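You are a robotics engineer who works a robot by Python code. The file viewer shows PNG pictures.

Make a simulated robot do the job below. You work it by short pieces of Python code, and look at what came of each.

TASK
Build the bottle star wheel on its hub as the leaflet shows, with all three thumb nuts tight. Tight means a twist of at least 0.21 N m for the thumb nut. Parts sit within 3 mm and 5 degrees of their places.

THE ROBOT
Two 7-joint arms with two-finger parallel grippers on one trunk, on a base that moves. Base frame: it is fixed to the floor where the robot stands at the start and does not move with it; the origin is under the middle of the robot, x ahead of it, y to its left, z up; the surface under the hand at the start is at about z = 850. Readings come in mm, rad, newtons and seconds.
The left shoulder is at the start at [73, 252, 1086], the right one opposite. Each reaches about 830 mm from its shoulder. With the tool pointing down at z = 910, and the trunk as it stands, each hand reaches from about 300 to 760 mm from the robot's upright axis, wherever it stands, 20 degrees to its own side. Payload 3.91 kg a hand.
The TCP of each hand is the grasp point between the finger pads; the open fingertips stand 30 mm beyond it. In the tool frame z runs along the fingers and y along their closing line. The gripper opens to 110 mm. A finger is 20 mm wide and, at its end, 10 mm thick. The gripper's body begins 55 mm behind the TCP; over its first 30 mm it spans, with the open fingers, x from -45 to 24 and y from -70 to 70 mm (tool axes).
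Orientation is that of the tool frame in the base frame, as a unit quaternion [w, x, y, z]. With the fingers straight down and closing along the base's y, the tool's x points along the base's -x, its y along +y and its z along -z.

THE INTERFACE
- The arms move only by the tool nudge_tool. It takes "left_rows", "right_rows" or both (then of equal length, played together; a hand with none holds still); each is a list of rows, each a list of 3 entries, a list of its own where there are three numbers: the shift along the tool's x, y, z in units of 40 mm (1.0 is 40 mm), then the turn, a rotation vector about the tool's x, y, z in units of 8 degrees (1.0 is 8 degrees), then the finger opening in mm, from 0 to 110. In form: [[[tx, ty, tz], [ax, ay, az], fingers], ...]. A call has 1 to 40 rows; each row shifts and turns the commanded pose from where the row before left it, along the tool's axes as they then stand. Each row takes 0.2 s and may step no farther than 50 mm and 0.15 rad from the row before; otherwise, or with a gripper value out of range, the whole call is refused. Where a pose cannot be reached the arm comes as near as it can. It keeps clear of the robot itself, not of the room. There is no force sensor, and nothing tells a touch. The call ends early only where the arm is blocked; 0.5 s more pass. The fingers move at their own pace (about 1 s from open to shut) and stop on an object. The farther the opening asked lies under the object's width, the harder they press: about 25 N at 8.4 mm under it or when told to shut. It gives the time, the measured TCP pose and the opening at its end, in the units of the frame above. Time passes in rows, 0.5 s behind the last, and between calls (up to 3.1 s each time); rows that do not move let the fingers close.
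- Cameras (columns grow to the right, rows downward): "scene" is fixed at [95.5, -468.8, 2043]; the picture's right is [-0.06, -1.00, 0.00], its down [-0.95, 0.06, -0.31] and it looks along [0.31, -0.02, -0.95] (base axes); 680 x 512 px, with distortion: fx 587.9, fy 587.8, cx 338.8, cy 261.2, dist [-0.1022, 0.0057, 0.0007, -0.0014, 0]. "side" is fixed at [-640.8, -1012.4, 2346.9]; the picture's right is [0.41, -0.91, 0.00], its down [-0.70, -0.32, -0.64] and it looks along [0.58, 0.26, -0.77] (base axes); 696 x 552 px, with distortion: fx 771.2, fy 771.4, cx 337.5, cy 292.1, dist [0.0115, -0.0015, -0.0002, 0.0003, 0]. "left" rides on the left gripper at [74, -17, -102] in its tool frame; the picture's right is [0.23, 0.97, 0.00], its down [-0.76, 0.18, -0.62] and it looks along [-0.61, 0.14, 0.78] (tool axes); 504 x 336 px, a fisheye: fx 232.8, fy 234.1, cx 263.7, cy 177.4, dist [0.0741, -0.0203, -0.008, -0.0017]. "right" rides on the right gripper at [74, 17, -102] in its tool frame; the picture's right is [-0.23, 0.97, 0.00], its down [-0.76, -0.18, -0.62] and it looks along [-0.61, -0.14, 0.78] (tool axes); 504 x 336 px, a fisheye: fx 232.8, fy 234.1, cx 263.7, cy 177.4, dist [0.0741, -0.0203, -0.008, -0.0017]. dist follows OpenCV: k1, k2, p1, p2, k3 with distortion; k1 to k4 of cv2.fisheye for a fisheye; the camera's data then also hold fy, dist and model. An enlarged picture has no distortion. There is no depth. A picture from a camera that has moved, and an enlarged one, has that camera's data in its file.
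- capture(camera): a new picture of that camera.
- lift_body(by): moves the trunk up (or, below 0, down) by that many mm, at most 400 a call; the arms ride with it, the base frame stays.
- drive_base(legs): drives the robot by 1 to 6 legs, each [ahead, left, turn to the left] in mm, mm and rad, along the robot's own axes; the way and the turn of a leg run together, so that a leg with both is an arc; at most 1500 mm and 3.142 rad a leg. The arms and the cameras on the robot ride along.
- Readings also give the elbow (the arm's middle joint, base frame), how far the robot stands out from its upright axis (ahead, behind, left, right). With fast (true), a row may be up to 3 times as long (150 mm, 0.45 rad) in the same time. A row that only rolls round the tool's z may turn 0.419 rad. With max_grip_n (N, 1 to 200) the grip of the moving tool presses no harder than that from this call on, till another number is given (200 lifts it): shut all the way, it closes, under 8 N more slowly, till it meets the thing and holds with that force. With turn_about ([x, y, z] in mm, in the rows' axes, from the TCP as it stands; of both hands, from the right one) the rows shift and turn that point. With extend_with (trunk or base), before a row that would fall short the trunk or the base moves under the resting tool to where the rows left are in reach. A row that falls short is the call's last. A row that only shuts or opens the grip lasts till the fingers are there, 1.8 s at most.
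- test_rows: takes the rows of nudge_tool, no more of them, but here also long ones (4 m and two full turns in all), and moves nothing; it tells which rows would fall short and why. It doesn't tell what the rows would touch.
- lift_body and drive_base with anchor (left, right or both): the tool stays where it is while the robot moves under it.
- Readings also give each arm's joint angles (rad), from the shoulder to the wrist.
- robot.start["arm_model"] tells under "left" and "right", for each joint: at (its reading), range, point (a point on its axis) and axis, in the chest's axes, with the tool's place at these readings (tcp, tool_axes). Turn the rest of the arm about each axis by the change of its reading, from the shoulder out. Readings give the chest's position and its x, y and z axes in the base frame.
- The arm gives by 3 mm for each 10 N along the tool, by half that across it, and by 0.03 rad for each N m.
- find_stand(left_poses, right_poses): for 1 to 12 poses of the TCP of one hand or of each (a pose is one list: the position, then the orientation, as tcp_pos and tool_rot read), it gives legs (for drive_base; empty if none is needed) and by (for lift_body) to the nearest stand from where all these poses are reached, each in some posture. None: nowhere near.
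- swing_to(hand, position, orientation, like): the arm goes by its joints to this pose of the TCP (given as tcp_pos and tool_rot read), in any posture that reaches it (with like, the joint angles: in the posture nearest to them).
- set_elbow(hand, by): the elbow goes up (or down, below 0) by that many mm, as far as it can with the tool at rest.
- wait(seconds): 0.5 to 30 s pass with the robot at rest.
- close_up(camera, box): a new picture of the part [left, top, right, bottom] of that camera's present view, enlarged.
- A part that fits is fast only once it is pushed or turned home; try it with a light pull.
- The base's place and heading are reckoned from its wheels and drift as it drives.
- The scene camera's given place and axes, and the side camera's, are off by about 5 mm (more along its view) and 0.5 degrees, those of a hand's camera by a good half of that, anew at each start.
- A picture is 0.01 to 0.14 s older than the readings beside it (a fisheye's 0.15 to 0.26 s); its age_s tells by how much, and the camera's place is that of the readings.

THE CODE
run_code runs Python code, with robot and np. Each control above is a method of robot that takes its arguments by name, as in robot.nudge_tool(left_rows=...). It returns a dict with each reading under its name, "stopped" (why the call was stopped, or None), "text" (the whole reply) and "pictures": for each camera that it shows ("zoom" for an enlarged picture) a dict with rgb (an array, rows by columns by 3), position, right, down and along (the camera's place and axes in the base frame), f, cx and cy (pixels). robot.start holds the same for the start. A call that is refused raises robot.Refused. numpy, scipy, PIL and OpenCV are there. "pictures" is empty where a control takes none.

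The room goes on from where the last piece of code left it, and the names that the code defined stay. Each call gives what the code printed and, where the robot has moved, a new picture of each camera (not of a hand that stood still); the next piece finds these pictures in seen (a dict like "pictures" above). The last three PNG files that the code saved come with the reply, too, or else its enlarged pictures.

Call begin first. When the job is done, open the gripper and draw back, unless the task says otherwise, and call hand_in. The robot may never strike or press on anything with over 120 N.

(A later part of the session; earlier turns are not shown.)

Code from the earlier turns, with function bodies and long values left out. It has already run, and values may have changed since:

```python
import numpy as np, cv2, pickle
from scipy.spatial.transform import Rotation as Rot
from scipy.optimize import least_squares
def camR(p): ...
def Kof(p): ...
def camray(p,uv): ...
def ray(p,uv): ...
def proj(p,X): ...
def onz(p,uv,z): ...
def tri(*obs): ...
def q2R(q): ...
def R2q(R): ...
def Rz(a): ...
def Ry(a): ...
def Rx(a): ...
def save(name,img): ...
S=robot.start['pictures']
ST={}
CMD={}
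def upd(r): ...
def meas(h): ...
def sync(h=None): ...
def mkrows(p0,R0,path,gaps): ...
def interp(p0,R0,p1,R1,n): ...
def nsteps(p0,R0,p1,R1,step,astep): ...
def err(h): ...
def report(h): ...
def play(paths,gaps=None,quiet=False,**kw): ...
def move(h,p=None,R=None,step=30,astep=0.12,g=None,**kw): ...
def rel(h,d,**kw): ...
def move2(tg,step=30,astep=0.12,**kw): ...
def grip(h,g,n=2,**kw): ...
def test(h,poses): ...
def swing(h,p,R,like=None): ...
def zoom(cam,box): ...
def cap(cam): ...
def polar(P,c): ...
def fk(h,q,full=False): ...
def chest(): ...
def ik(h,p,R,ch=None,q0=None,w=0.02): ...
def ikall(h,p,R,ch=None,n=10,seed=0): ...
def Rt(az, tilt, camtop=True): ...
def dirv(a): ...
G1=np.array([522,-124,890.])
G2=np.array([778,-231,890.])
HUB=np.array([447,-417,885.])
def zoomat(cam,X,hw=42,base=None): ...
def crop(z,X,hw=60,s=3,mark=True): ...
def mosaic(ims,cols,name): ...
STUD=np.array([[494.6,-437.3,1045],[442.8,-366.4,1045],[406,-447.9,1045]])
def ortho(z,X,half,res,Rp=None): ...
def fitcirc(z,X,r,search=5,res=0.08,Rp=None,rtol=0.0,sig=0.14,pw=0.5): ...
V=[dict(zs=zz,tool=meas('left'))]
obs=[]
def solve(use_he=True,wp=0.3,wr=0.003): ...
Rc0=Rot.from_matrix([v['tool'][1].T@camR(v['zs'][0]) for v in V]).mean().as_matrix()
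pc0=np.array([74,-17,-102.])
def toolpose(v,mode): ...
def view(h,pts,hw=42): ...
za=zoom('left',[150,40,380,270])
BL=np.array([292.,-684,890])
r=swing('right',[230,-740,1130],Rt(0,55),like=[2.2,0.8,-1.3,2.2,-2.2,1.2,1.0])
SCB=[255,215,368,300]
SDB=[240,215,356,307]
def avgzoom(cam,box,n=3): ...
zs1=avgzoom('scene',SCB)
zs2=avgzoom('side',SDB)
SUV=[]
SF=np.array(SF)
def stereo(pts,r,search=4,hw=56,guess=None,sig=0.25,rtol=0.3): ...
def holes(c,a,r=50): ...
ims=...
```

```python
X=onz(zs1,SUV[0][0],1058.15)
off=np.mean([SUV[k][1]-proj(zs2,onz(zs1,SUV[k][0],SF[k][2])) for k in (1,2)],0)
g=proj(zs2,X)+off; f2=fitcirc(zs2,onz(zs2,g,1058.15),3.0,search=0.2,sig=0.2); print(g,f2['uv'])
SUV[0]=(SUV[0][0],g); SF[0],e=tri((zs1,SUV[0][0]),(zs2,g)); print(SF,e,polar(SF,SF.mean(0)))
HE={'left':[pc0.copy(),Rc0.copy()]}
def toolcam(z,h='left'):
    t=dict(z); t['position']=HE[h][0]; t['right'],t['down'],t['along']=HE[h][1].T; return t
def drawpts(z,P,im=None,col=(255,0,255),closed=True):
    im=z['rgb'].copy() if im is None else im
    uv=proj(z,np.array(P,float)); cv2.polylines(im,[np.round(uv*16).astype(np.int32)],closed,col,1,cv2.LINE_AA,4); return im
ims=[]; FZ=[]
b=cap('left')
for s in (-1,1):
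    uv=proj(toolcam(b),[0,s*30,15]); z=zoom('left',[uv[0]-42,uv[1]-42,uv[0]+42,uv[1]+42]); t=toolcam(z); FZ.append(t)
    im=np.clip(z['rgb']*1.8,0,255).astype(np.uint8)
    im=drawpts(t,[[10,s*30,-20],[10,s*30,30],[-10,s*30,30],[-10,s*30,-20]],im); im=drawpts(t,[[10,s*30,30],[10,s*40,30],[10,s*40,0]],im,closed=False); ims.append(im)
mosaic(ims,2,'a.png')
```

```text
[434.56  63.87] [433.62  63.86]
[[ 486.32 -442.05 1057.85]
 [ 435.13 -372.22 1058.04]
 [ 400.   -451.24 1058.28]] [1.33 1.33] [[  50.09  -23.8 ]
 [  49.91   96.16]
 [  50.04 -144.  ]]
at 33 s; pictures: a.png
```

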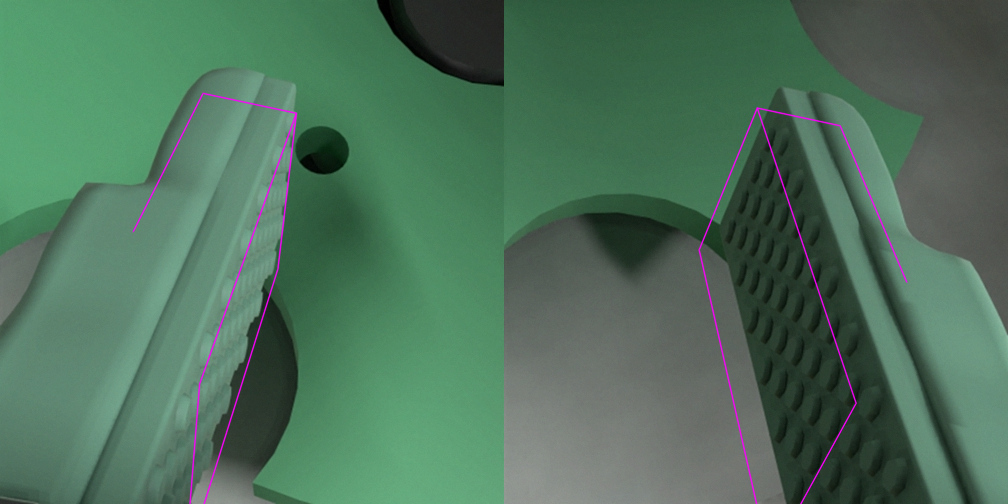

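```python
fobs=[(FZ[0],(297,84),(10,-1,30)),(FZ[1],(275,88),(10,1,30)),(FZ[1],(217,232),(-10,1,30))]
fobs=[(camray(t,uv)[0],X) for t,uv,X in fobs]
TP=[toolpose(v,'all') for v in V]
def res(x):
    dp,dr=x[:3],x[3:6]; X=holes(x[6:9],x[9]); out=[]; Rc=Rc0@Rot.from_rotvec(dr).as_matrix()
    for k,i,d in obs:
        p,R=TP[k]; o=p+R@(pc0+dp+x[11+3*k:14+3*k])
        w=(R@Rc).T@(X[i]-o); out+=list((w-d*(w@d))/0.3)
    for d,P in fobs:
        w=Rc.T@(np.array([P[0],P[1]*(30+x[10]),P[2]])-pc0-dp); out+=list((w-d*(w@d))/0.4)
    out+=list(dp/3)+list(dr/0.005)+[x[10]/1.0]+list(x[11:]/0.7)
    return np.array(out)
s=least_squares(res,np.r_[np.zeros(6),STUD.mean(0),-24,0,np.zeros(21)]); x=s.x
print(x[:3],np.degrees(x[3:6]),x[6:11],np.sqrt(np.mean(s.fun**2))); print(x[11:].reshape(-1,3))
HE['left']=[pc0+x[:3],Rc0@Rot.from_rotvec(x[3:6]).as_matrix()]
HUBL=x[6:9].copy(); HUBA=x[9]
lib6=r'''
def toolcam(z,h=None):
    h=h or z['cam']; t=dict(z); t['position']=HE[h][0]; t['right'],t['down'],t['along']=HE[h][1].T; return t
def worldcam(z,pose,h=None):
    h=h or z['cam']; p,R=pose; t=dict(z); t['position']=p+R@HE[h][0]; t['right'],t['down'],t['along']=(R@HE[h][1]).T; return t
def best(h):
    p,R=meas(h); pc,Rc=CMD[h]; return (p+pc)/2,Rot.from_matrix([R,Rc]).mean().as_matrix()
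def wzoom(h,X,hw=42):
    pose=best(h); b=worldcam(dict(S[h],cam=h),pose); return worldcam(zoomat(h,X,hw,b),pose)
def holes(c,a,r=50): return np.array([np.array(c)+r*dirv(a+120*k) for k in range(3)])
def pnp_flat(zs,uvs,c,a):
    D=[ray(z,uv) for z,uv in zip(zs,uvs)]
    def f(x):
        X=holes(x[:3],x[3]); return np.concatenate([(X[i]-zs[i]['position'])-D[i]*((X[i]-zs[i]['position'])@D[i]) for i in range(3)])
    s=least_squares(f,np.r_[c,a]); return s.x[:3],s.x[3],np.abs(s.fun).max()
def handplate(h,c,a,search=9,r=4.75,name='f.png'):
    P=holes(c,a); zs=[wzoom(h,X) for X in P]; fs=[fitcirc(z,X,r,search=search,res=0.12,rtol=0.4) for z,X in zip(zs,P)]
    if name: mosaic([f['vis'] for f in fs],3,name)
    return pnp_flat(zs,[f['uv'] for f in fs],c,a)
'''
open('lib6.py','w').write(lib6); exec(lib6)
grip('left',90)
print(handplate('left',G1,-24,search=12))
```

```text
[-2.89 -0.34  0.22] [-0.1  -0.12 -0.26] [ 442.06 -414.69 1053.02  -23.6     0.86] 0.8372567569132842
[[ 0.48  0.26 -1.  ]
 [-0.29 -0.2  -0.24]
 [ 0.19 -0.46  0.72]
 [-0.46  0.98  0.14]
 [-0.5  -0.06  0.37]
 [ 1.3   0.8   0.28]
 [-1.12 -1.61 -0.42]]
left p [459.2 -41.8 990.6] err [-1.08 -2.75  0.6 ] aerr [0.15 0.01 0.16] gap 89.8 J [ 1.94  1.74 -1.33  2.4  -1.68  0.65  0.23] stop None
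(array([ 535.94, -128.36,  885.14]), np.float64(-25.760955878530755), np.float64(1.8090395537493578))
at 34 s; pictures: scene, left, side, f.png
```

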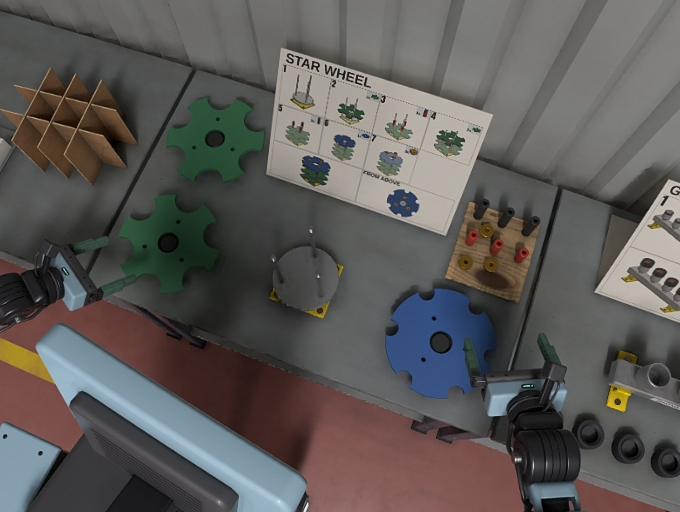

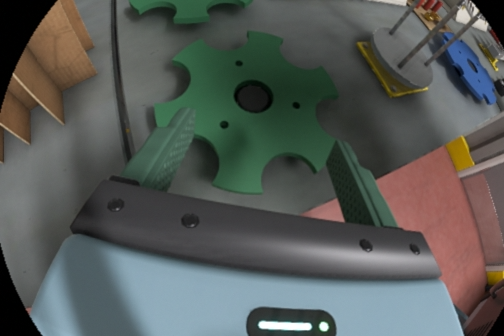

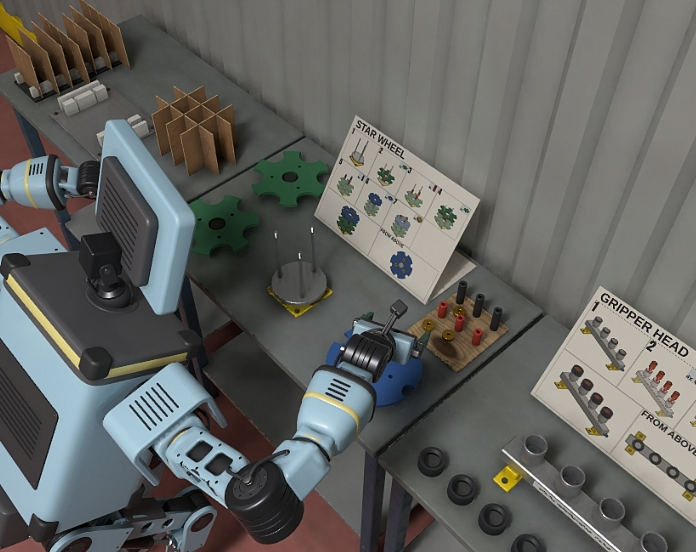

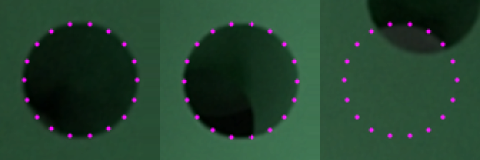

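```python
c,a,e=handplate('left',np.array([535,-128,888.]),-24,search=10); print(c,a,e)
c,a,e=handplate('left',c,a,search=2); print(c,a,e)
def outline(c,a,rp=33,rc=107,dz=0):
    P=[]
    half=np.degrees(np.arccos((110**2+rc**2-rp**2)/(2*110*rc))); be=np.degrees(np.arccos((rp**2+rc**2-110**2)/(2*rp*rc)))
    for k in range(6):
        A=a+60*k
        for t in np.linspace(be,-be,15): P.append(c+rc*dirv(A)+rp*dirv(A+180+t))
        for t in np.linspace(A+half,A+60-half,8): P.append(c+110*dirv(t))
    return np.array(P)+[0,0,dz]
z=wzoom('left',c+50*dirv(126),70)
im=np.clip(z['rgb']*1.8,0,255).astype(np.uint8); im=drawpts(z,outline(c,a),im); im=drawpts(z,outline(c,a,dz=-10),im,(255,255,0))
z2=wzoom('left',c,42); im2=np.clip(z2['rgb']*2.5,0,255).astype(np.uint8)
mosaic([im,im2],2,'a.png')
zs=zoomat('scene',G1,56,S['scene']); P=holes([530,-132,894],a); fs=[fitcirc(zs,X,4.75,search=9,res=0.12,sig=.25) for X in P]; P=np.array([f['C'] for f in fs]); print(P.mean(0),polar(P,P.mean(0)))
```

```text
[ 535.19 -128.19  889.34] -23.637878279190705 0.041432970124702706
[ 535.28 -128.27  889.21] -23.604612380044895 0.043283124040939924
[ 533.92 -136.05  894.  ] [[  49.87  -23.77]
 [  49.76   96.18]
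 [  49.85 -143.9 ]]
at 34 s; pictures: f.png, a.png
```

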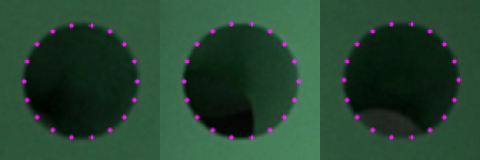

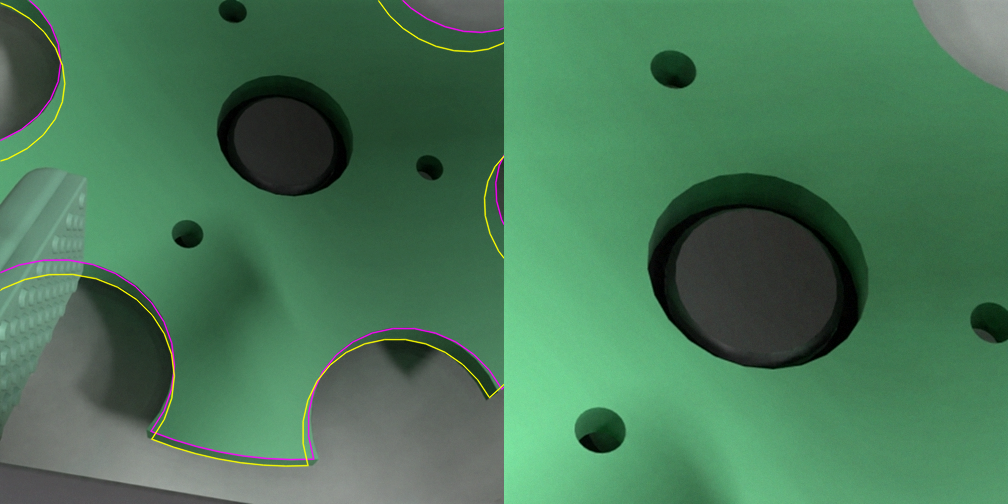

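```python
G1=c.copy(); G1A=a
def bright(z,g=0.6): return (255*(z['rgb']/255.)**g).astype(np.uint8)
za=wzoom('left',c+75*dirv(156)+[0,0,-25],35); zb=wzoom('left',c+75*dirv(96)+[0,0,-25],35); zc=wzoom('left',HUBL*[1,1,0]+[0,0,870],50)
zd=wzoom('left',G2+[0,0,-10],60); ze=zoomat('right',G1,35); zf=zoomat('right',HUB,42)
mosaic([bright(z) for z in (za,zb,zc,zd,ze,zf)],3,'a.png')
```

```text
at 34 s; pictures: a.png
```

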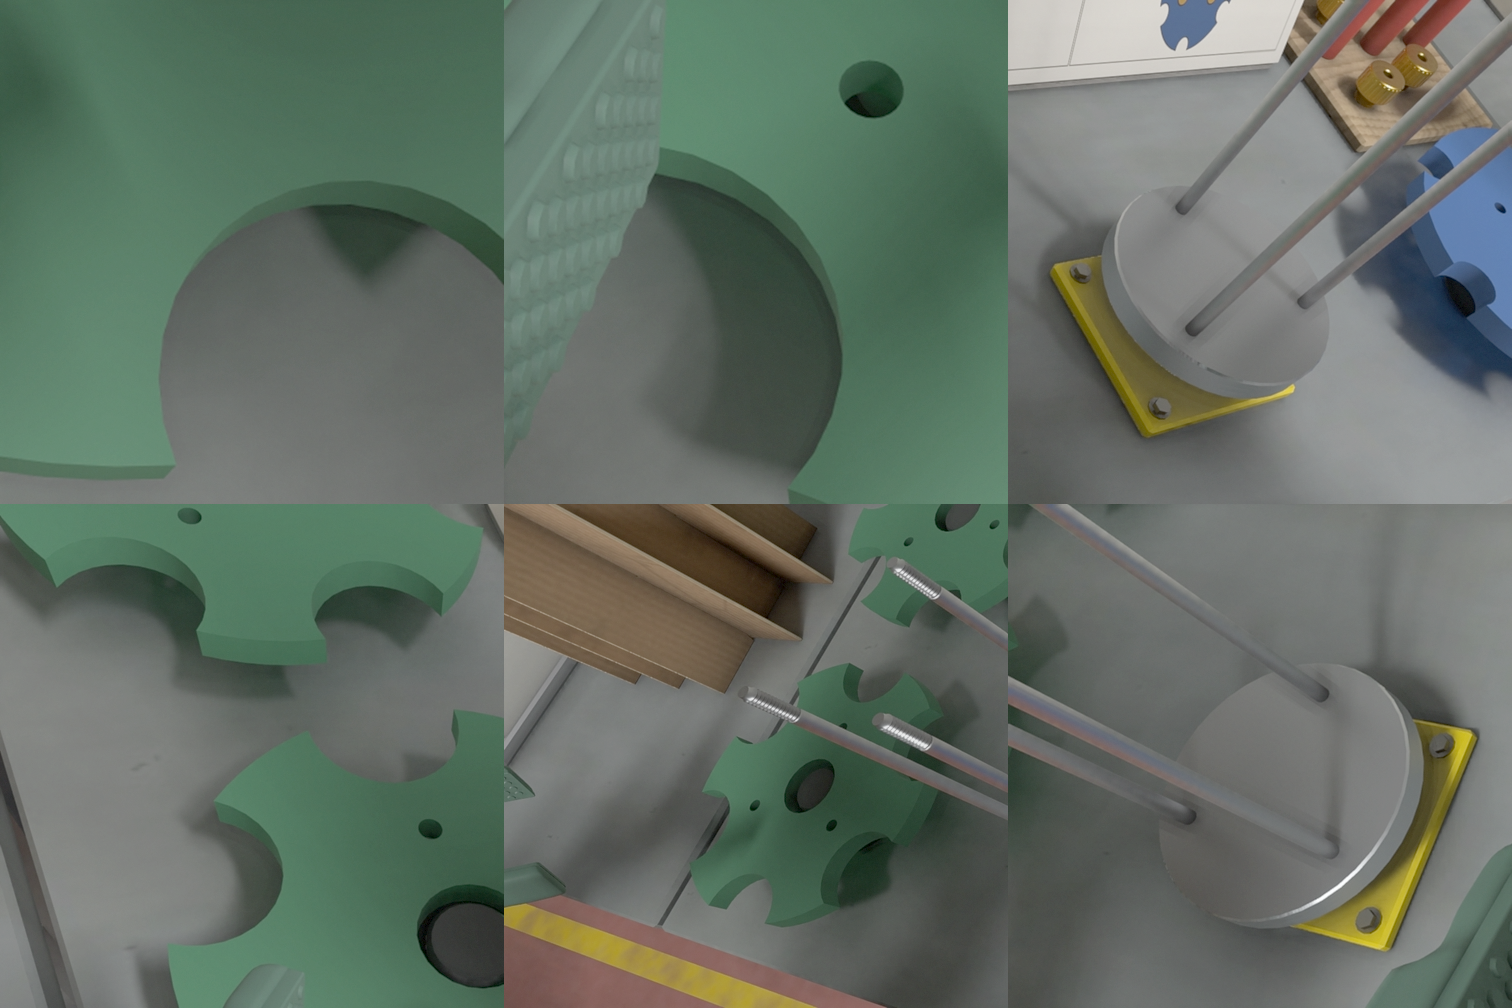

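```python
def toothpose(c,A,tilt=55,rad=78,dz=-7):
    R=Rt(A+180,tilt); return np.array(c)+rad*dirv(A)+[0,0,dz]-R@np.array([10,0,30.]),R
p,R=toothpose(G1,G1A+150); print(p)
move('left',p+[0,0,40],R,g=70)
c,a,e=handplate('left',G1,G1A,search=5); print(c,a,e)
p,R=toothpose(c,a+150); G1=c; G1A=a
move('left',p,R,step=10)
c,a,e=handplate('left',G1,G1A,search=5); print(c,a,e)
pp,RR=best('left'); print(toothpose(c,a+150)[0]-pp)
z=zoom('left',[170,40,370,240]); save('a.png',bright(z,0.7))
```

```text
[471.01 -41.09 891.23]
left p [470.2 -40.4 930.8] err [-0.81  0.69 -0.43] aerr [ 0.15  0.01 -0.23] gap 70.0 J [ 1.82  1.7  -1.48  2.34 -1.91  0.47  0.28] stop None
[ 536.56 -128.02  882.71] -23.369263452652977 0.13916982089796193
left p [470.5 -41.4 884.3] err [-1.44 -0.3  -0.43] aerr [ 0.08  0.11 -0.24] gap 70.0 J [ 1.75  1.66 -1.57  2.31 -2.18  0.36  0.46] stop None
[ 533.21 -124.02  887.98] -22.4349893773543 3.186928743729325
[-4.05  3.08  5.48]
at 37 s; pictures: scene, left, side, f.png, a.png
```

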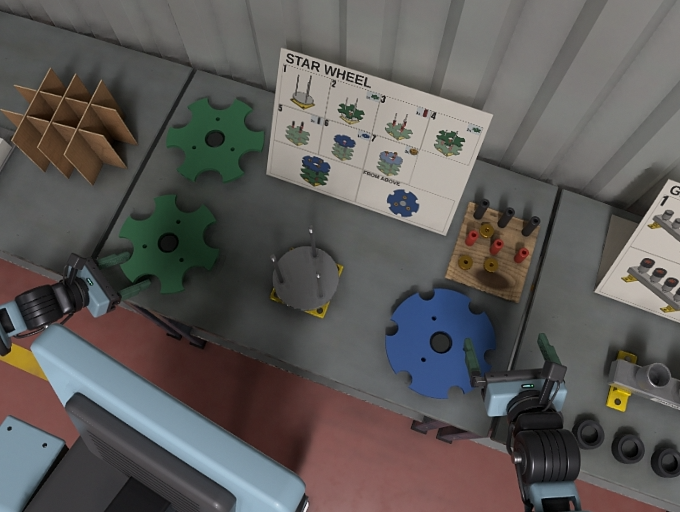

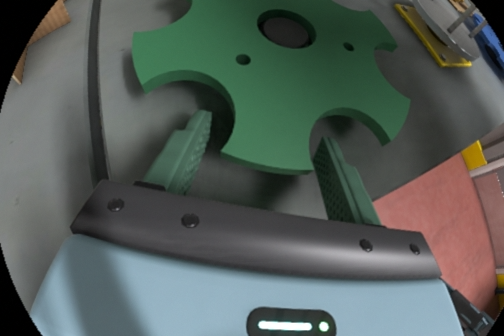

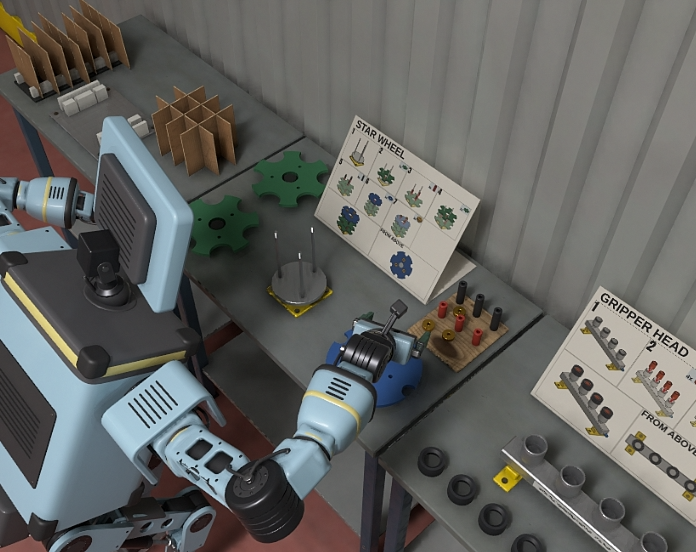

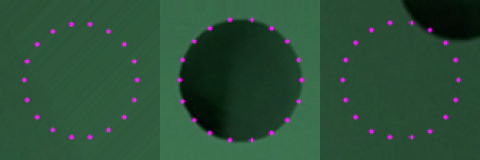

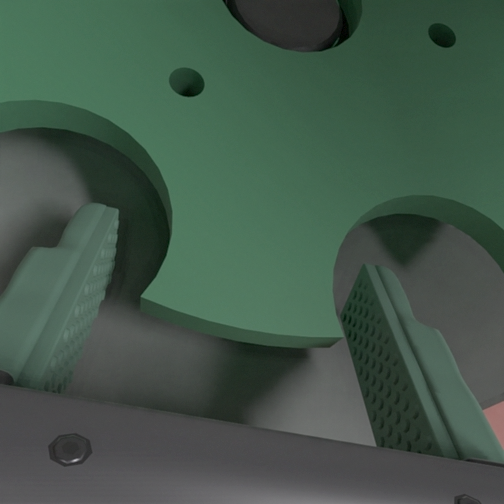

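```python
def pnp_pts(zs,uvs,Pl,c,a,tilt=False):
    D=[ray(z,uv) for z,uv in zip(zs,uvs)]
    def pose(x): return x[:3],(Rot.from_rotvec(np.radians([x[4],x[5],0])).as_matrix() if tilt else np.eye(3))@Rz(x[3])
    def f(x):
        t,R=pose(x); X=np.array(Pl)@R.T+t
        return np.concatenate([(X[i]-zs[i]['position'])-D[i]*((X[i]-zs[i]['position'])@D[i]) for i in range(len(D))])
    s=least_squares(f,np.r_[c,a,0,0] if tilt else np.r_[c,a]); return s.x,np.abs(s.fun).max()
def nearplate(h,c,a,ks=(1,2),search=6):
    Pl=[50*dirv(120*k) for k in ks]+[np.zeros(3)]; rs=[4.75]*len(ks)+[22.5]
    P=[Rz(a)@q+c for q in Pl]; zs=[wzoom(h,X) for X in P]
    fs=[fitcirc(z,X,r,search=search,res=0.12 if r<10 else 0.2,rtol=0.4,sig=0.14 if r<10 else 0.3) for z,X,r in zip(zs,P,rs)]
    mosaic([f['vis'] for f in fs],3,'f.png'); print([round(f['r'],2) for f in fs])
    return pnp_pts(zs,[f['uv'] for f in fs],Pl,c,a)
x,e=nearplate('left',np.array([535.3,-128.2,889]),-23.6); print(x,e)
x,e=nearplate('left',x[:3],x[3],search=2); print(x,e)
print(toothpose(x[:3],x[3]+150)[0]-best('left')[0])
z=wzoom('left',x[:3]+80*dirv(126),80); im=drawpts(z,outline(x[:3],x[3]),bright(z)); im=drawpts(z,outline(x[:3],x[3],dz=-10),im,(255,255,0)); save('a.png',im)
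```

```text
[np.float64(4.84), np.float64(4.81), np.float64(22.89)]
[ 534.84 -128.74  889.27  -23.58] 0.02242127299402341
[np.float64(4.82), np.float64(4.8), np.float64(22.84)]
[ 534.83 -128.69  889.31  -23.61] 0.024000737528041327
[-0.65 -0.24  6.81]
at 37 s; pictures: f.png, a.png
```

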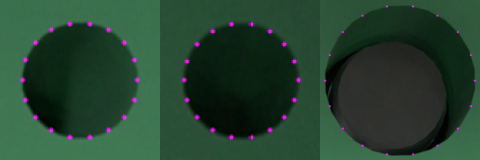

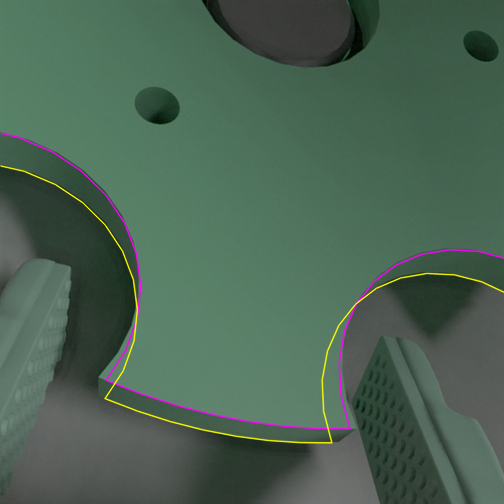

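```python
G1=x[:3].copy(); G1A=x[3]
def settle(t=0.6): return upd(robot.wait(seconds=t))
p,R=toothpose(G1,G1A+150,rad=76.5)
move('left',p,R,step=5); settle()
x,e=nearplate('left',G1,G1A,search=3); d=toothpose(x[:3],x[3]+150,rad=76.5)[0]-best('left')[0]; print(x,e,d)
grip('left',56); grip('left',0,n=3); settle()
x,e=nearplate('left',G1,G1A,search=4); print(x,e)
Z0=zoom('left',[170,10,380,220])
def tilted(h,c,a,**k):
    # full pose from two holes, centre hole and the radii is weak; use the tooth tips too
    return nearplate(h,c,a,**k)
zs0=zoom('side',[185,185,285,265]); 
rel('left',[0,0,20],step=4); settle()
Z1=zoom('left',[170,10,380,220])
settle(5); report('left')
Z2=zoom('left',[170,10,380,220])
mosaic([bright(z) for z in (Z0,Z1,Z2)],3,'a.png')
```

```text
left p [471.7 -43.8 890.1] err [ 0.24 -1.1  -1.22] aerr [0.08 0.11 0.  ] gap 70.0 J [ 1.76  1.66 -1.56  2.32 -2.16  0.38  0.46] stop None
[np.float64(4.81), np.float64(4.78), np.float64(22.77)]
[ 535.25 -128.64  888.92  -23.75] 0.013556719143821283 [0.47 0.8  0.22]
left p [471.8 -43.9 890. ] err [ 0.34 -1.2  -1.32] aerr [0.08 0.11 0.  ] gap 56.0 J [ 1.76  1.66 -1.56  2.32 -2.16  0.38  0.46] stop None
left p [471.6 -43.7 890. ] err [ 0.14 -1.   -1.32] aerr [ 0.13  0.2  -0.25] gap 50.5 J [ 1.75  1.66 -1.55  2.32 -2.15  0.38  0.44] stop None
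[np.float64(4.8), np.float64(4.77), np.float64(22.7)]
[ 535.06 -128.83  888.68  -23.65] 0.018356369835601072
left p [472.7 -43.2 911.2] err [ 1.24 -0.5  -0.12] aerr [ 0.2   0.22 -0.07] gap 50.4 J [ 1.77  1.68 -1.49  2.33 -2.02  0.43  0.36] stop None
left p [472.7 -43.2 911.3] err [ 1.24 -0.5  -0.02] aerr [ 0.13  0.2  -0.25] gap 50.2 J [ 1.77  1.68 -1.49  2.33 -2.02  0.43  0.36] stop None
at 47 s; pictures: scene, left, side, f.png, a.png
```

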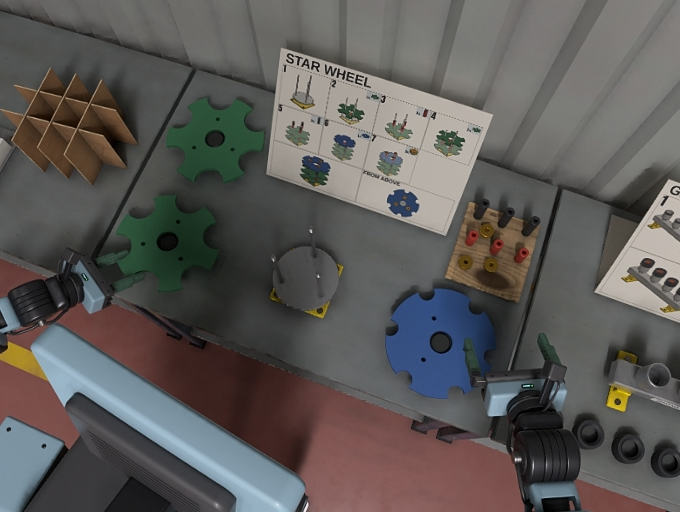

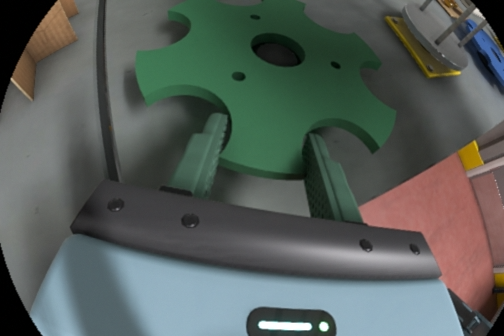

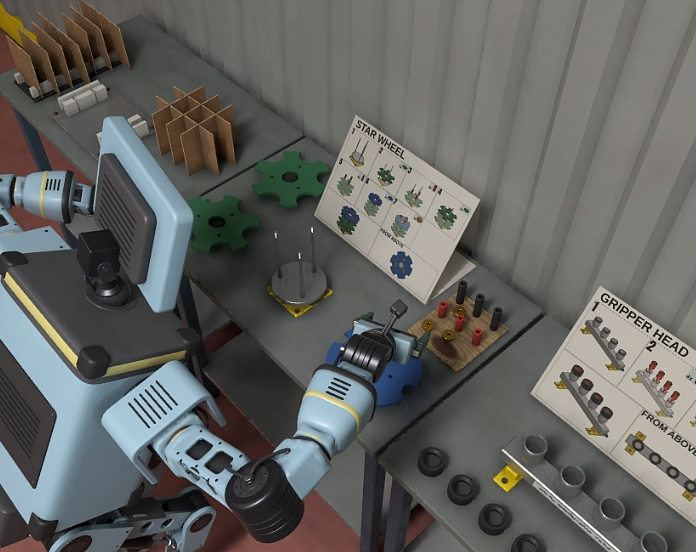

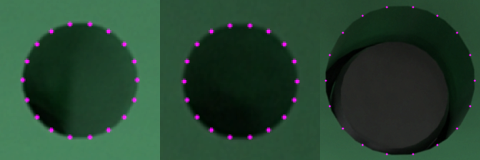

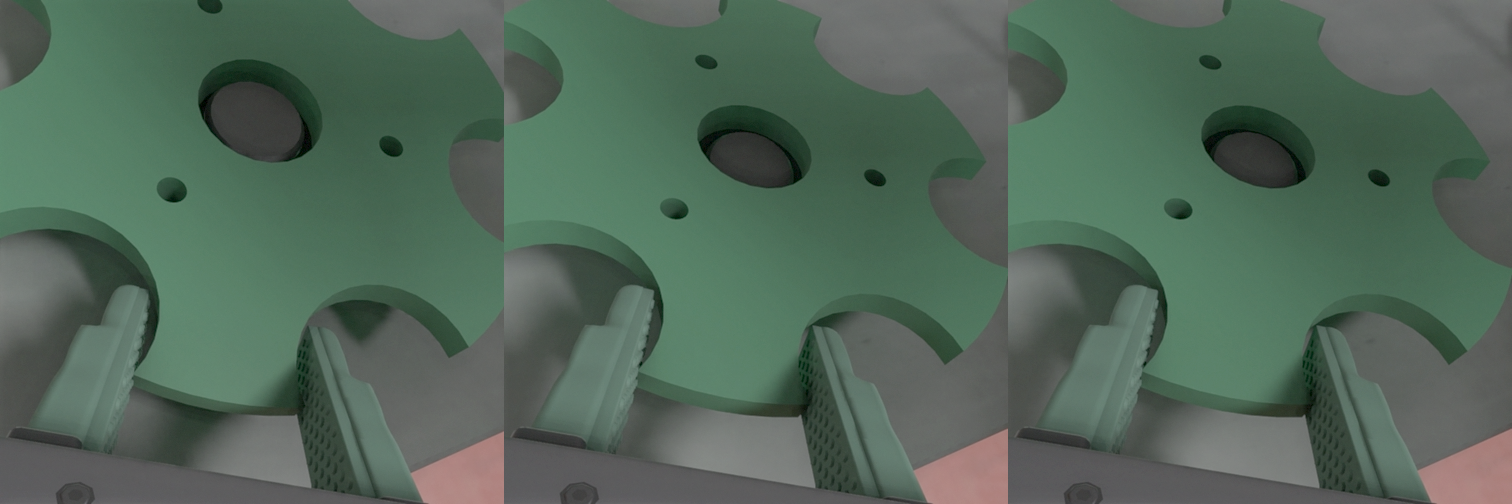

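```python
rel('left',[0,0,-20],step=4); grip('left',70,n=3); settle()
x,e=nearplate('left',G1,G1A,search=5); print(x,e)
G1=x[:3].copy(); G1A=x[3]
p,R=toothpose(G1,G1A+150,tilt=60,rad=70,dz=-14); print(p)
move('left',p,R,step=3,astep=0.03); settle()
x,e=nearplate('left',G1,G1A,search=3); d=toothpose(x[:3],x[3]+150,tilt=60,rad=70,dz=-14)[0]-best('left')[0]; print(x,e,d)
save('a.png',bright(zoom('left',[170,10,380,220])))
```

```text
left p [471.8 -43.2 891.7] err [ 0.34 -0.5   0.38] aerr [ 0.08 -0.01 -0.06] gap 50.4 J [ 1.74  1.66 -1.54  2.32 -2.14  0.38  0.43] stop None
left p [473.7 -41.8 891. ] err [ 2.24  0.9  -0.32] aerr [ 0.01  0.08 -0.18] gap 70.3 J [ 1.74  1.66 -1.54  2.31 -2.15  0.37  0.44] stop None
[np.float64(4.77), np.float64(4.74), np.float64(22.56)]
[ 536.04 -127.95  888.03  -23.67] 0.011115286532671576
[476.22 -46.59 880.37]
left p [477.2 -45.3 880.7] err [0.98 1.29 0.33] aerr [-0.01  0.04 -0.01] gap 70.3 J [ 1.75  1.64 -1.63  2.28 -2.45  0.24  0.69] stop None
[np.float64(4.86), np.float64(4.85), np.float64(22.9)]
[ 535.06 -129.01  888.88  -23.56] 0.013188310148294136 [-1.62 -1.87  0.69]
at 53 s; pictures: scene, left, side, f.png, a.png
```

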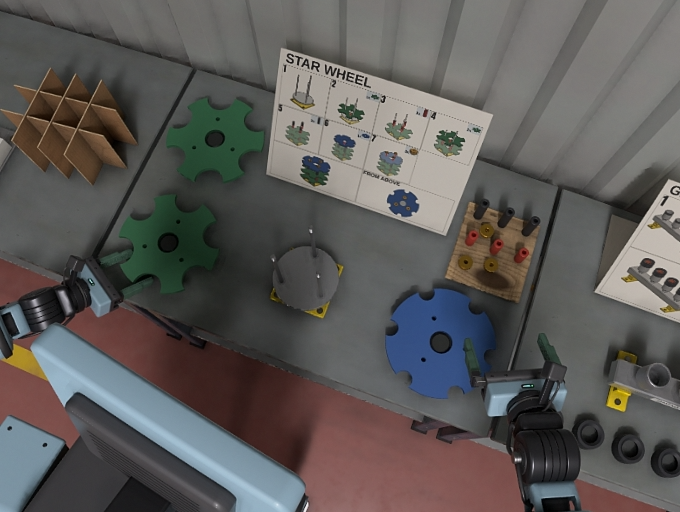

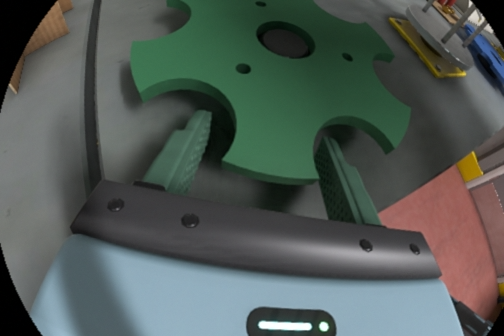

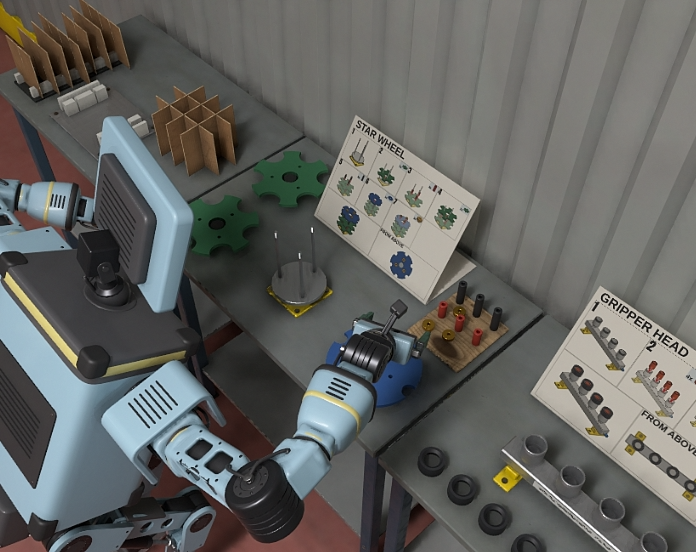

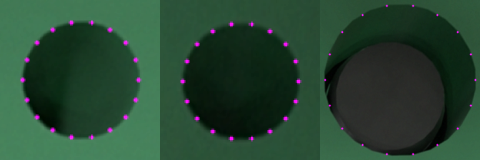

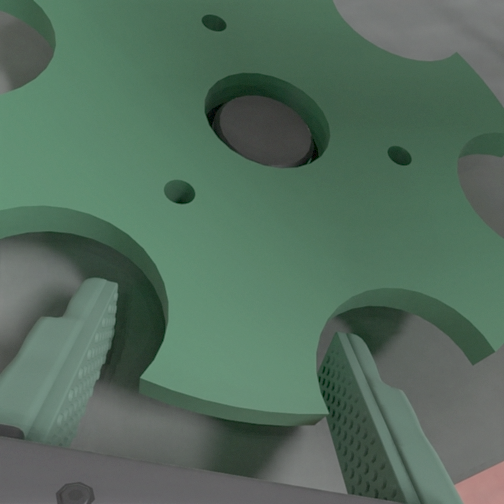

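```python
rel('left',d); settle()
x,e=nearplate('left',G1,G1A,search=3); d=toothpose(x[:3],x[3]+150,tilt=60,rad=70,dz=-14)[0]-best('left')[0]; print(x,e,d)
grip('left',56); grip('left',0,n=3); settle()
x,e=nearplate('left',G1,G1A,search=4); print(x,e)
Z0=zoom('left',[170,10,380,220])
rel('left',[0,0,20],step=4); settle()
Z1=zoom('left',[170,10,380,220])
settle(5); report('left')
Z2=zoom('left',[170,10,380,220])
mosaic([bright(z) for z in (Z0,Z1,Z2)],3,'a.png')
```

```text
left p [474.8 -46.2 880.8] err [ 0.2   2.26 -0.26] aerr [-0.01  0.04 -0.01] gap 70.3 J [ 1.75  1.64 -1.63  2.29 -2.46  0.25  0.7 ] stop None
[np.float64(4.84), np.float64(4.81), np.float64(22.88)]
[ 534.17 -128.5   888.22  -23.61] 0.008531543121748086 [-0.43  0.12 -0.31]
left p [474.8 -46.3 880.7] err [ 0.2   2.16 -0.36] aerr [-0.01  0.04 -0.01] gap 56.5 J [ 1.75  1.64 -1.63  2.29 -2.46  0.25  0.7 ] stop None
left p [474.8 -46.3 880.7] err [ 0.2   2.16 -0.36] aerr [ 0.09  0.1  -0.12] gap 50.3 J [ 1.75  1.64 -1.63  2.29 -2.46  0.25  0.7 ] stop None
[np.float64(4.83), np.float64(4.8), np.float64(22.86)]
[ 534.31 -128.65  888.15  -24.02] 0.02647908763817952
left p [475.  -46.8 901.6] err [0.4  1.66 0.54] aerr [0.27 0.36 0.05] gap 50.4 J [ 1.74  1.67 -1.55  2.31 -2.27  0.29  0.55] stop None
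left p [475.1 -47.  901.6] err [0.5  1.46 0.54] aerr [0.27 0.36 0.05] gap 50.3 J [ 1.74  1.67 -1.55  2.31 -2.28  0.29  0.55] stop None
at 64 s; pictures: scene, left, side, f.png, a.png
```

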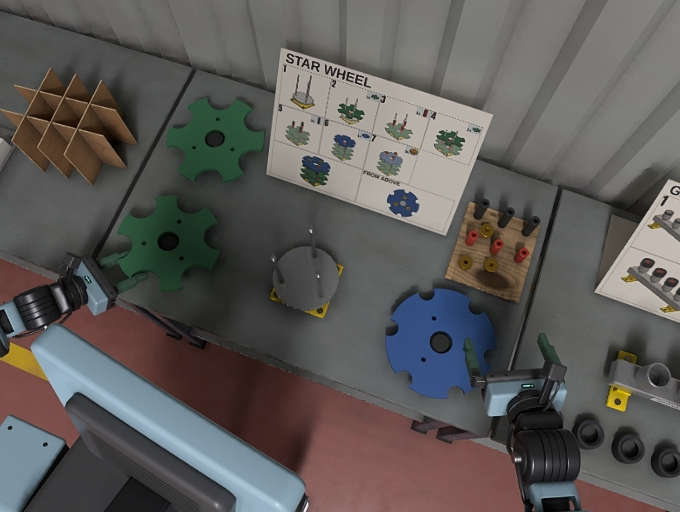

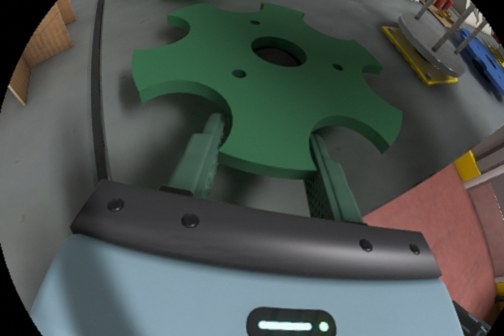

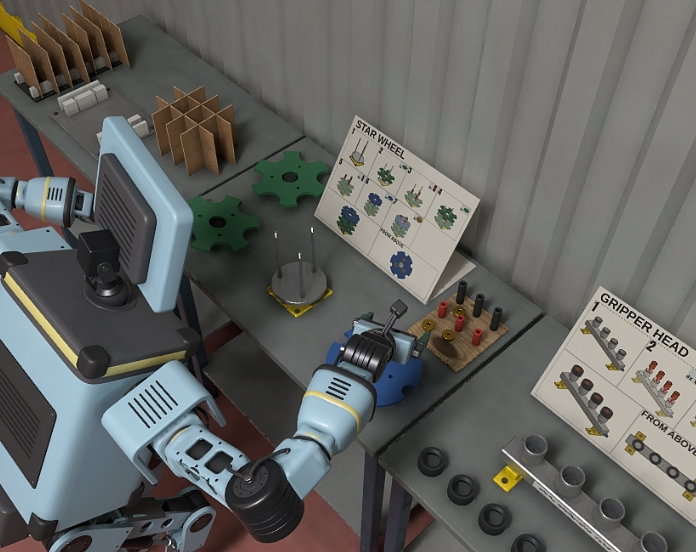

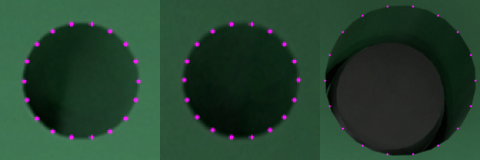

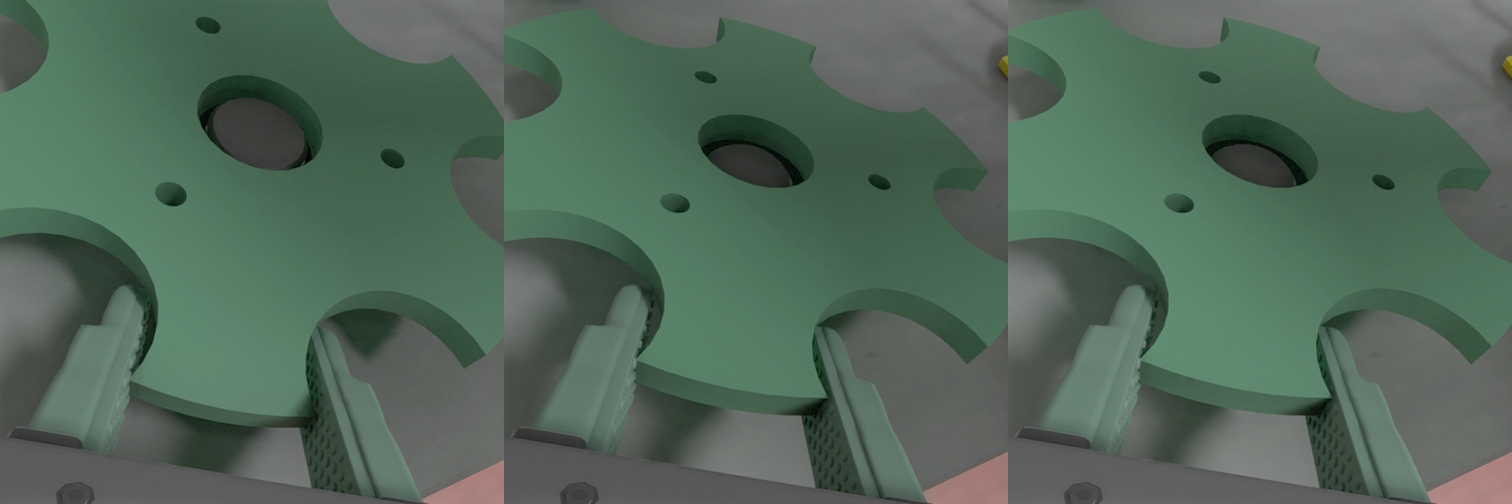

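```python
rel('left',[0,0,-20],step=3); grip('left',72,n=3); settle()
x,e=nearplate('left',G1,G1A,search=5); print(x,e); G1=x[:3].copy(); G1A=x[3]
rel('left',12*dirv(126)+[0,0,8],step=6); rel('left',[0,0,200])
UU=dirv(-23.8); VV=dirv(66.2)
def T2B(u,v,z=0): return u*UU+v*VV+np.array([0,0,z])
def B2T(p): return np.array([p@UU,p@VV,p[2]])
print('robot',B2T(np.r_[ST['robot x, y, heading'][:2],0]),'g1',B2T(G1),'hub',B2T(HUBL))
def twopose(c,A,lean=20,rad=91.6,below=8):
    # finger centre line crosses the plate's mid plane at rad; c = centre of the top face
    R=Rt(A+180,lean,False); return np.array(c)+rad*dirv(A)+[0,0,-5.5]-R[:,2]*(30-5.5-below),R
cp,cR=chest(); rob=np.r_[ST['robot x, y, heading'][:2],0]
for u0,v0 in [(60,-50)]:
    ch=(cp-rob+T2B(u0,v0),cR)
    for name,c in [('g1',G1),('g1up',G1+[0,0,200]),('hubup',HUBL+[0,0,36]),('hub',HUBL*[1,1,0]+[0,0,895])]:
        for h,A in (('left',66.4),('right',246.4)):
            o=ikall(h,*twopose(c,A),ch,n=6); print(name,h)
            for q,mg,el in o[:3]: print('     ',q,round(mg,2),B2T(el).round())
```

```text
left p [475.9 -47.4 881.7] err [1.3  1.06 0.64] aerr [-0.01  0.04 -0.01] gap 50.3 J [ 1.74  1.64 -1.62  2.29 -2.47  0.25  0.71] stop None
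left p [474.2 -49.1 883.3] err [-0.4  -0.64  2.24] aerr [ 0.02 -0.04 -0.14] gap 72.4 J [ 1.74  1.64 -1.62  2.29 -2.48  0.26  0.72] stop None
[np.float64(4.84), np.float64(4.82), np.float64(22.88)]
[ 535.05 -131.48  888.32  -24.09] 0.008784466913979827
left p [466.8 -37.5 889.7] err [-0.74  1.26  0.64] aerr [-0.06  0.06  0.08] gap 72.4 J [ 1.72  1.7  -1.59  2.33 -2.4   0.24  0.64] stop None
left p [ 467.6  -36.1 1090.8] err [0.06 2.66 1.74] aerr [0.15 0.13 0.06] gap 72.4 J [ 1.9   1.72 -1.    2.32 -1.45  0.77  0.16] stop None
robot [  -8.47 -192.92    0.  ] g1 [542.6   95.62 888.32] hub [ 571.81 -201.03 1053.02]
g1 left
      [ 1.82  1.04 -1.23  1.94  1.69 -1.44 -0.69] 0.57 [ 324.  473. 1039.]
      [ 2.    1.06 -1.46  1.94 -1.39  1.34  2.43] 0.57 [ 324.  476. 1067.]
g1 right
      [ 2.01  0.27 -1.47  1.68  1.54 -1.31 -0.18] 0.67 [ 462. -364. 1055.]
      [ 2.16  0.27 -1.66  1.68 -1.46  1.15  2.95] 0.05 [ 463. -364. 1100.]
g1up left
      [ 2.45  0.96 -1.44  1.76 -1.06  1.66  2.49] 0.35 [ 336.  457. 1161.]
      [-0.12  2.28  0.92  1.76 -0.75  1.35  2.26] 0.29 [ 292.  439. 1259.]
g1up right
      [ 2.36  0.21 -1.32  1.5   1.88 -1.54 -0.2 ] 0.46 [ 454. -344. 1175.]
      [ 2.55  0.23 -1.58  1.5  -1.05  1.36  2.85] 0.15 [ 433. -351. 1227.]
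hubup left
      [ 2.36  0.17 -1.33  1.37  1.87 -1.56 -0.29] 0.45 [ 455.  228. 1175.]
      [ 2.53  0.19 -1.58  1.37 -1.06  1.39  2.78] 0.22 [ 438.  234. 1221.]
hubup right
      [ 2.46  0.9  -1.48  1.63 -1.07  1.66  2.41] 0.34 [ 350. -546. 1166.]
      [-0.21  2.32  0.98  1.63 -0.77  1.39  2.2 ] 0.25 [ 314. -530. 1252.]
hub left
      [ 2.    0.23 -1.43  1.56  1.55 -1.34 -0.26] 0.64 [ 464.  249. 1053.]
      [ 2.14  0.24 -1.62  1.56 -1.45  1.2   2.87] 0.13 [ 465.  251. 1094.]
hub right
      [ 2.04  1.   -1.48  1.81 -1.36  1.36  2.36] 0.64 [ 340. -566. 1073.]
      [ 1.73  0.94 -1.08  1.82  1.64 -1.55 -0.75] 0.46 [ 341. -557. 1019.]
      [-0.5   2.27  0.84  1.81 -1.    0.98  2.19] 0.3 [ 344. -544. 1186.]
at 71 s; pictures: scene, left, side, f.png
```

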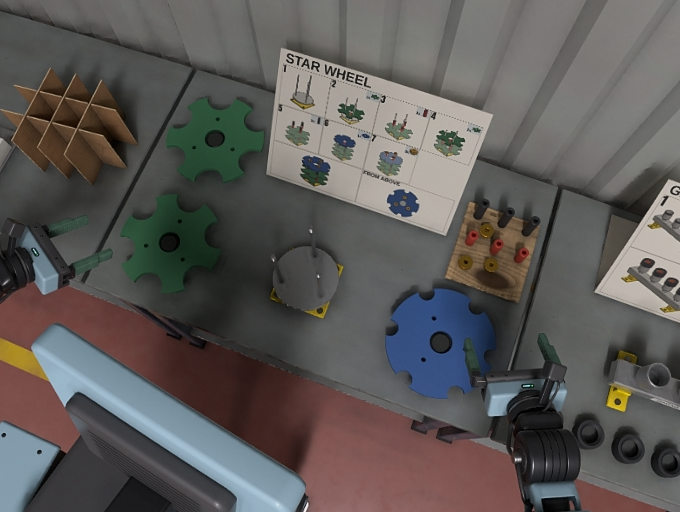

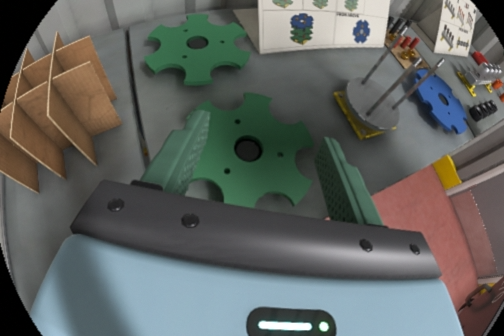

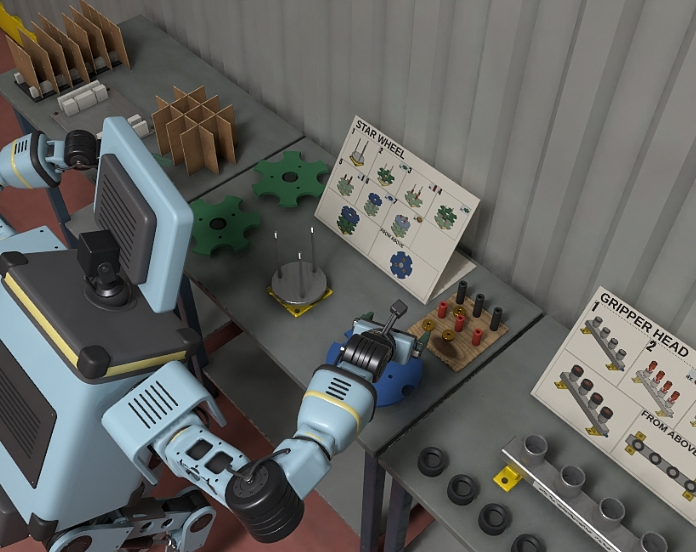

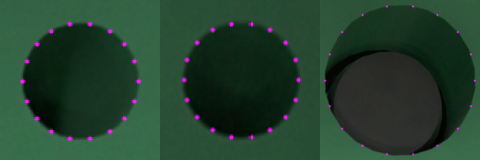

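```python
def segd(a,b,c,d,n=25):
    P=a+np.linspace(0,1,n)[:,None]*(b-a); Q=c+np.linspace(0,1,n)[:,None]*(d-c)
    return np.linalg.norm(P[:,None]-Q[None],axis=2).min()
def armpts(h,q,ch):
    t,R,P=fk(h,q,True); return P@ch[1].T+ch[0]
def studclear(h,q,ch):
    P=armpts(h,q,ch); St=holes(HUBL,HUBA)
    return round(min(min(segd(P[3],P[5],s,s-[0,0,165]),segd(P[1],P[3],s,s-[0,0,165])) for s in St))
G2L=np.array([777.5,-225,889.])
for u0,v0,dz in [(30,-20,0),(110,80,60)]:
    ch=(cp-rob+T2B(u0,v0)+[0,0,dz],cR); print('==',u0,v0)
    L=[('g1',G1,-24),('g1up',G1+[0,0,200],-24),('hubup',HUBL+[0,0,36],-24),('hub',HUBL*[1,1,0]+[0,0,895],-24)] if u0<100 else [('g2',G2L,-7)]
    for name,c,a in L:
        for h,A in (('left',a+90),('right',a+210)):
            o=ikall(h,*twopose(c,A),ch,n=6); print(name,h)
            for q,mg,el in o[:3]: print('     ',q,round(mg,2),B2T(el).round(),studclear(h,q,ch))
zz=zoom('scene',[0,55,150,195]); z2=zoom('side',[140,75,260,175]); mosaic([zz['rgb'],z2['rgb']],2,'a.png')
```

```text
== 30 -20
g1 left
      [ 2.03  0.93 -1.5   1.83 -1.39  1.32  2.44] 0.56 [ 328.  479. 1071.] 416
      [ 1.75  0.88 -1.12  1.83  1.61 -1.52 -0.68] 0.49 [ 327.  470. 1016.] 417
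      [-0.56  2.33  0.9   1.83 -1.04  0.95  2.29] 0.24 [ 331.  457. 1181.] 416
g1 right
      [ 2.15  0.14 -1.63  1.93  1.25 -1.41  1.31] 0.54 [ 438. -291. 1097.] 121
      [ 2.21  0.14 -1.69  1.93 -1.85  1.34 -1.82] 0.54 [ 437. -289. 1115.] 128
g1up left
      [ 2.46  0.84 -1.49  1.65 -1.07  1.62  2.47] 0.38 [ 333.  459. 1172.] 472
      [-0.26  2.37  1.05  1.65 -0.78  1.37  2.28] 0.2 [ 299.  445. 1253.] 472
g1up right
      [ 2.52  0.14 -1.41  1.75 -1.44  1.56 -2.  ] 0.44 [ 408. -289. 1224.] 225
      [ 2.5   0.13 -1.38  1.75  1.68 -1.58  1.14] 0.43 [ 410. -288. 1219.] 219
hubup left
      [ 2.37  0.04 -1.35  1.13  1.86 -1.57 -0.41] 0.44 [ 425.  214. 1177.] 256
      [ 2.5   0.05 -1.57  1.13 -1.07  1.44  2.68] 0.32 [ 413.  218. 1212.] 256
hubup right
      [-0.19  2.18  1.19  2.07 -1.19  1.35 -2.61] 0.39 [ 254. -531. 1236.] 255
      [-0.15  2.19  1.14  2.07  1.97 -1.32  0.52] 0.38 [ 250. -529. 1244.] 255
hub left
      [ 2.02  0.11 -1.45  1.34  1.59 -1.33 -0.37] 0.51 [ 438.  238. 1060.] 126
      [ 2.14  0.12 -1.62  1.34 -1.41  1.21  2.76] 0.24 [ 439.  239. 1093.] 126
hub right
      [ 1.94  1.08 -1.38  2.27 -1.82  1.38 -2.47] 0.25 [ 286. -553. 1059.] 125
      [ 1.72  1.05 -1.13  2.27  1.28 -1.49  0.64] 0.25 [ 285. -548. 1025.] 126
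== 110 80
g2 left
      [ 1.87  0.39 -1.33  1.09  1.51 -1.31 -0.63] 0.7 [ 496.  431. 1077.] 471
      [ 1.97  0.4  -1.52  1.09 -1.48  1.22  2.51] 0.5 [ 499.  434. 1102.] 471
      [ 1.63  0.27 -0.8   1.09  1.08 -1.58 -0.71] 0.43 [ 485.  398. 1014.] 471
g2 right
      [ 1.88  0.33 -1.42  1.36  1.28 -1.26  0.2 ] 0.73 [ 501. -254. 1076.] 33
      [ 1.67  0.27 -1.08  1.36  1.03 -1.46  0.1 ] 0.55 [ 488. -235. 1020.] 9
      [ 2.03  0.34 -1.66  1.36 -1.7   1.1  -2.91] 0.09 [ 507. -255. 1118.] 58
at 71 s; pictures: a.png
```

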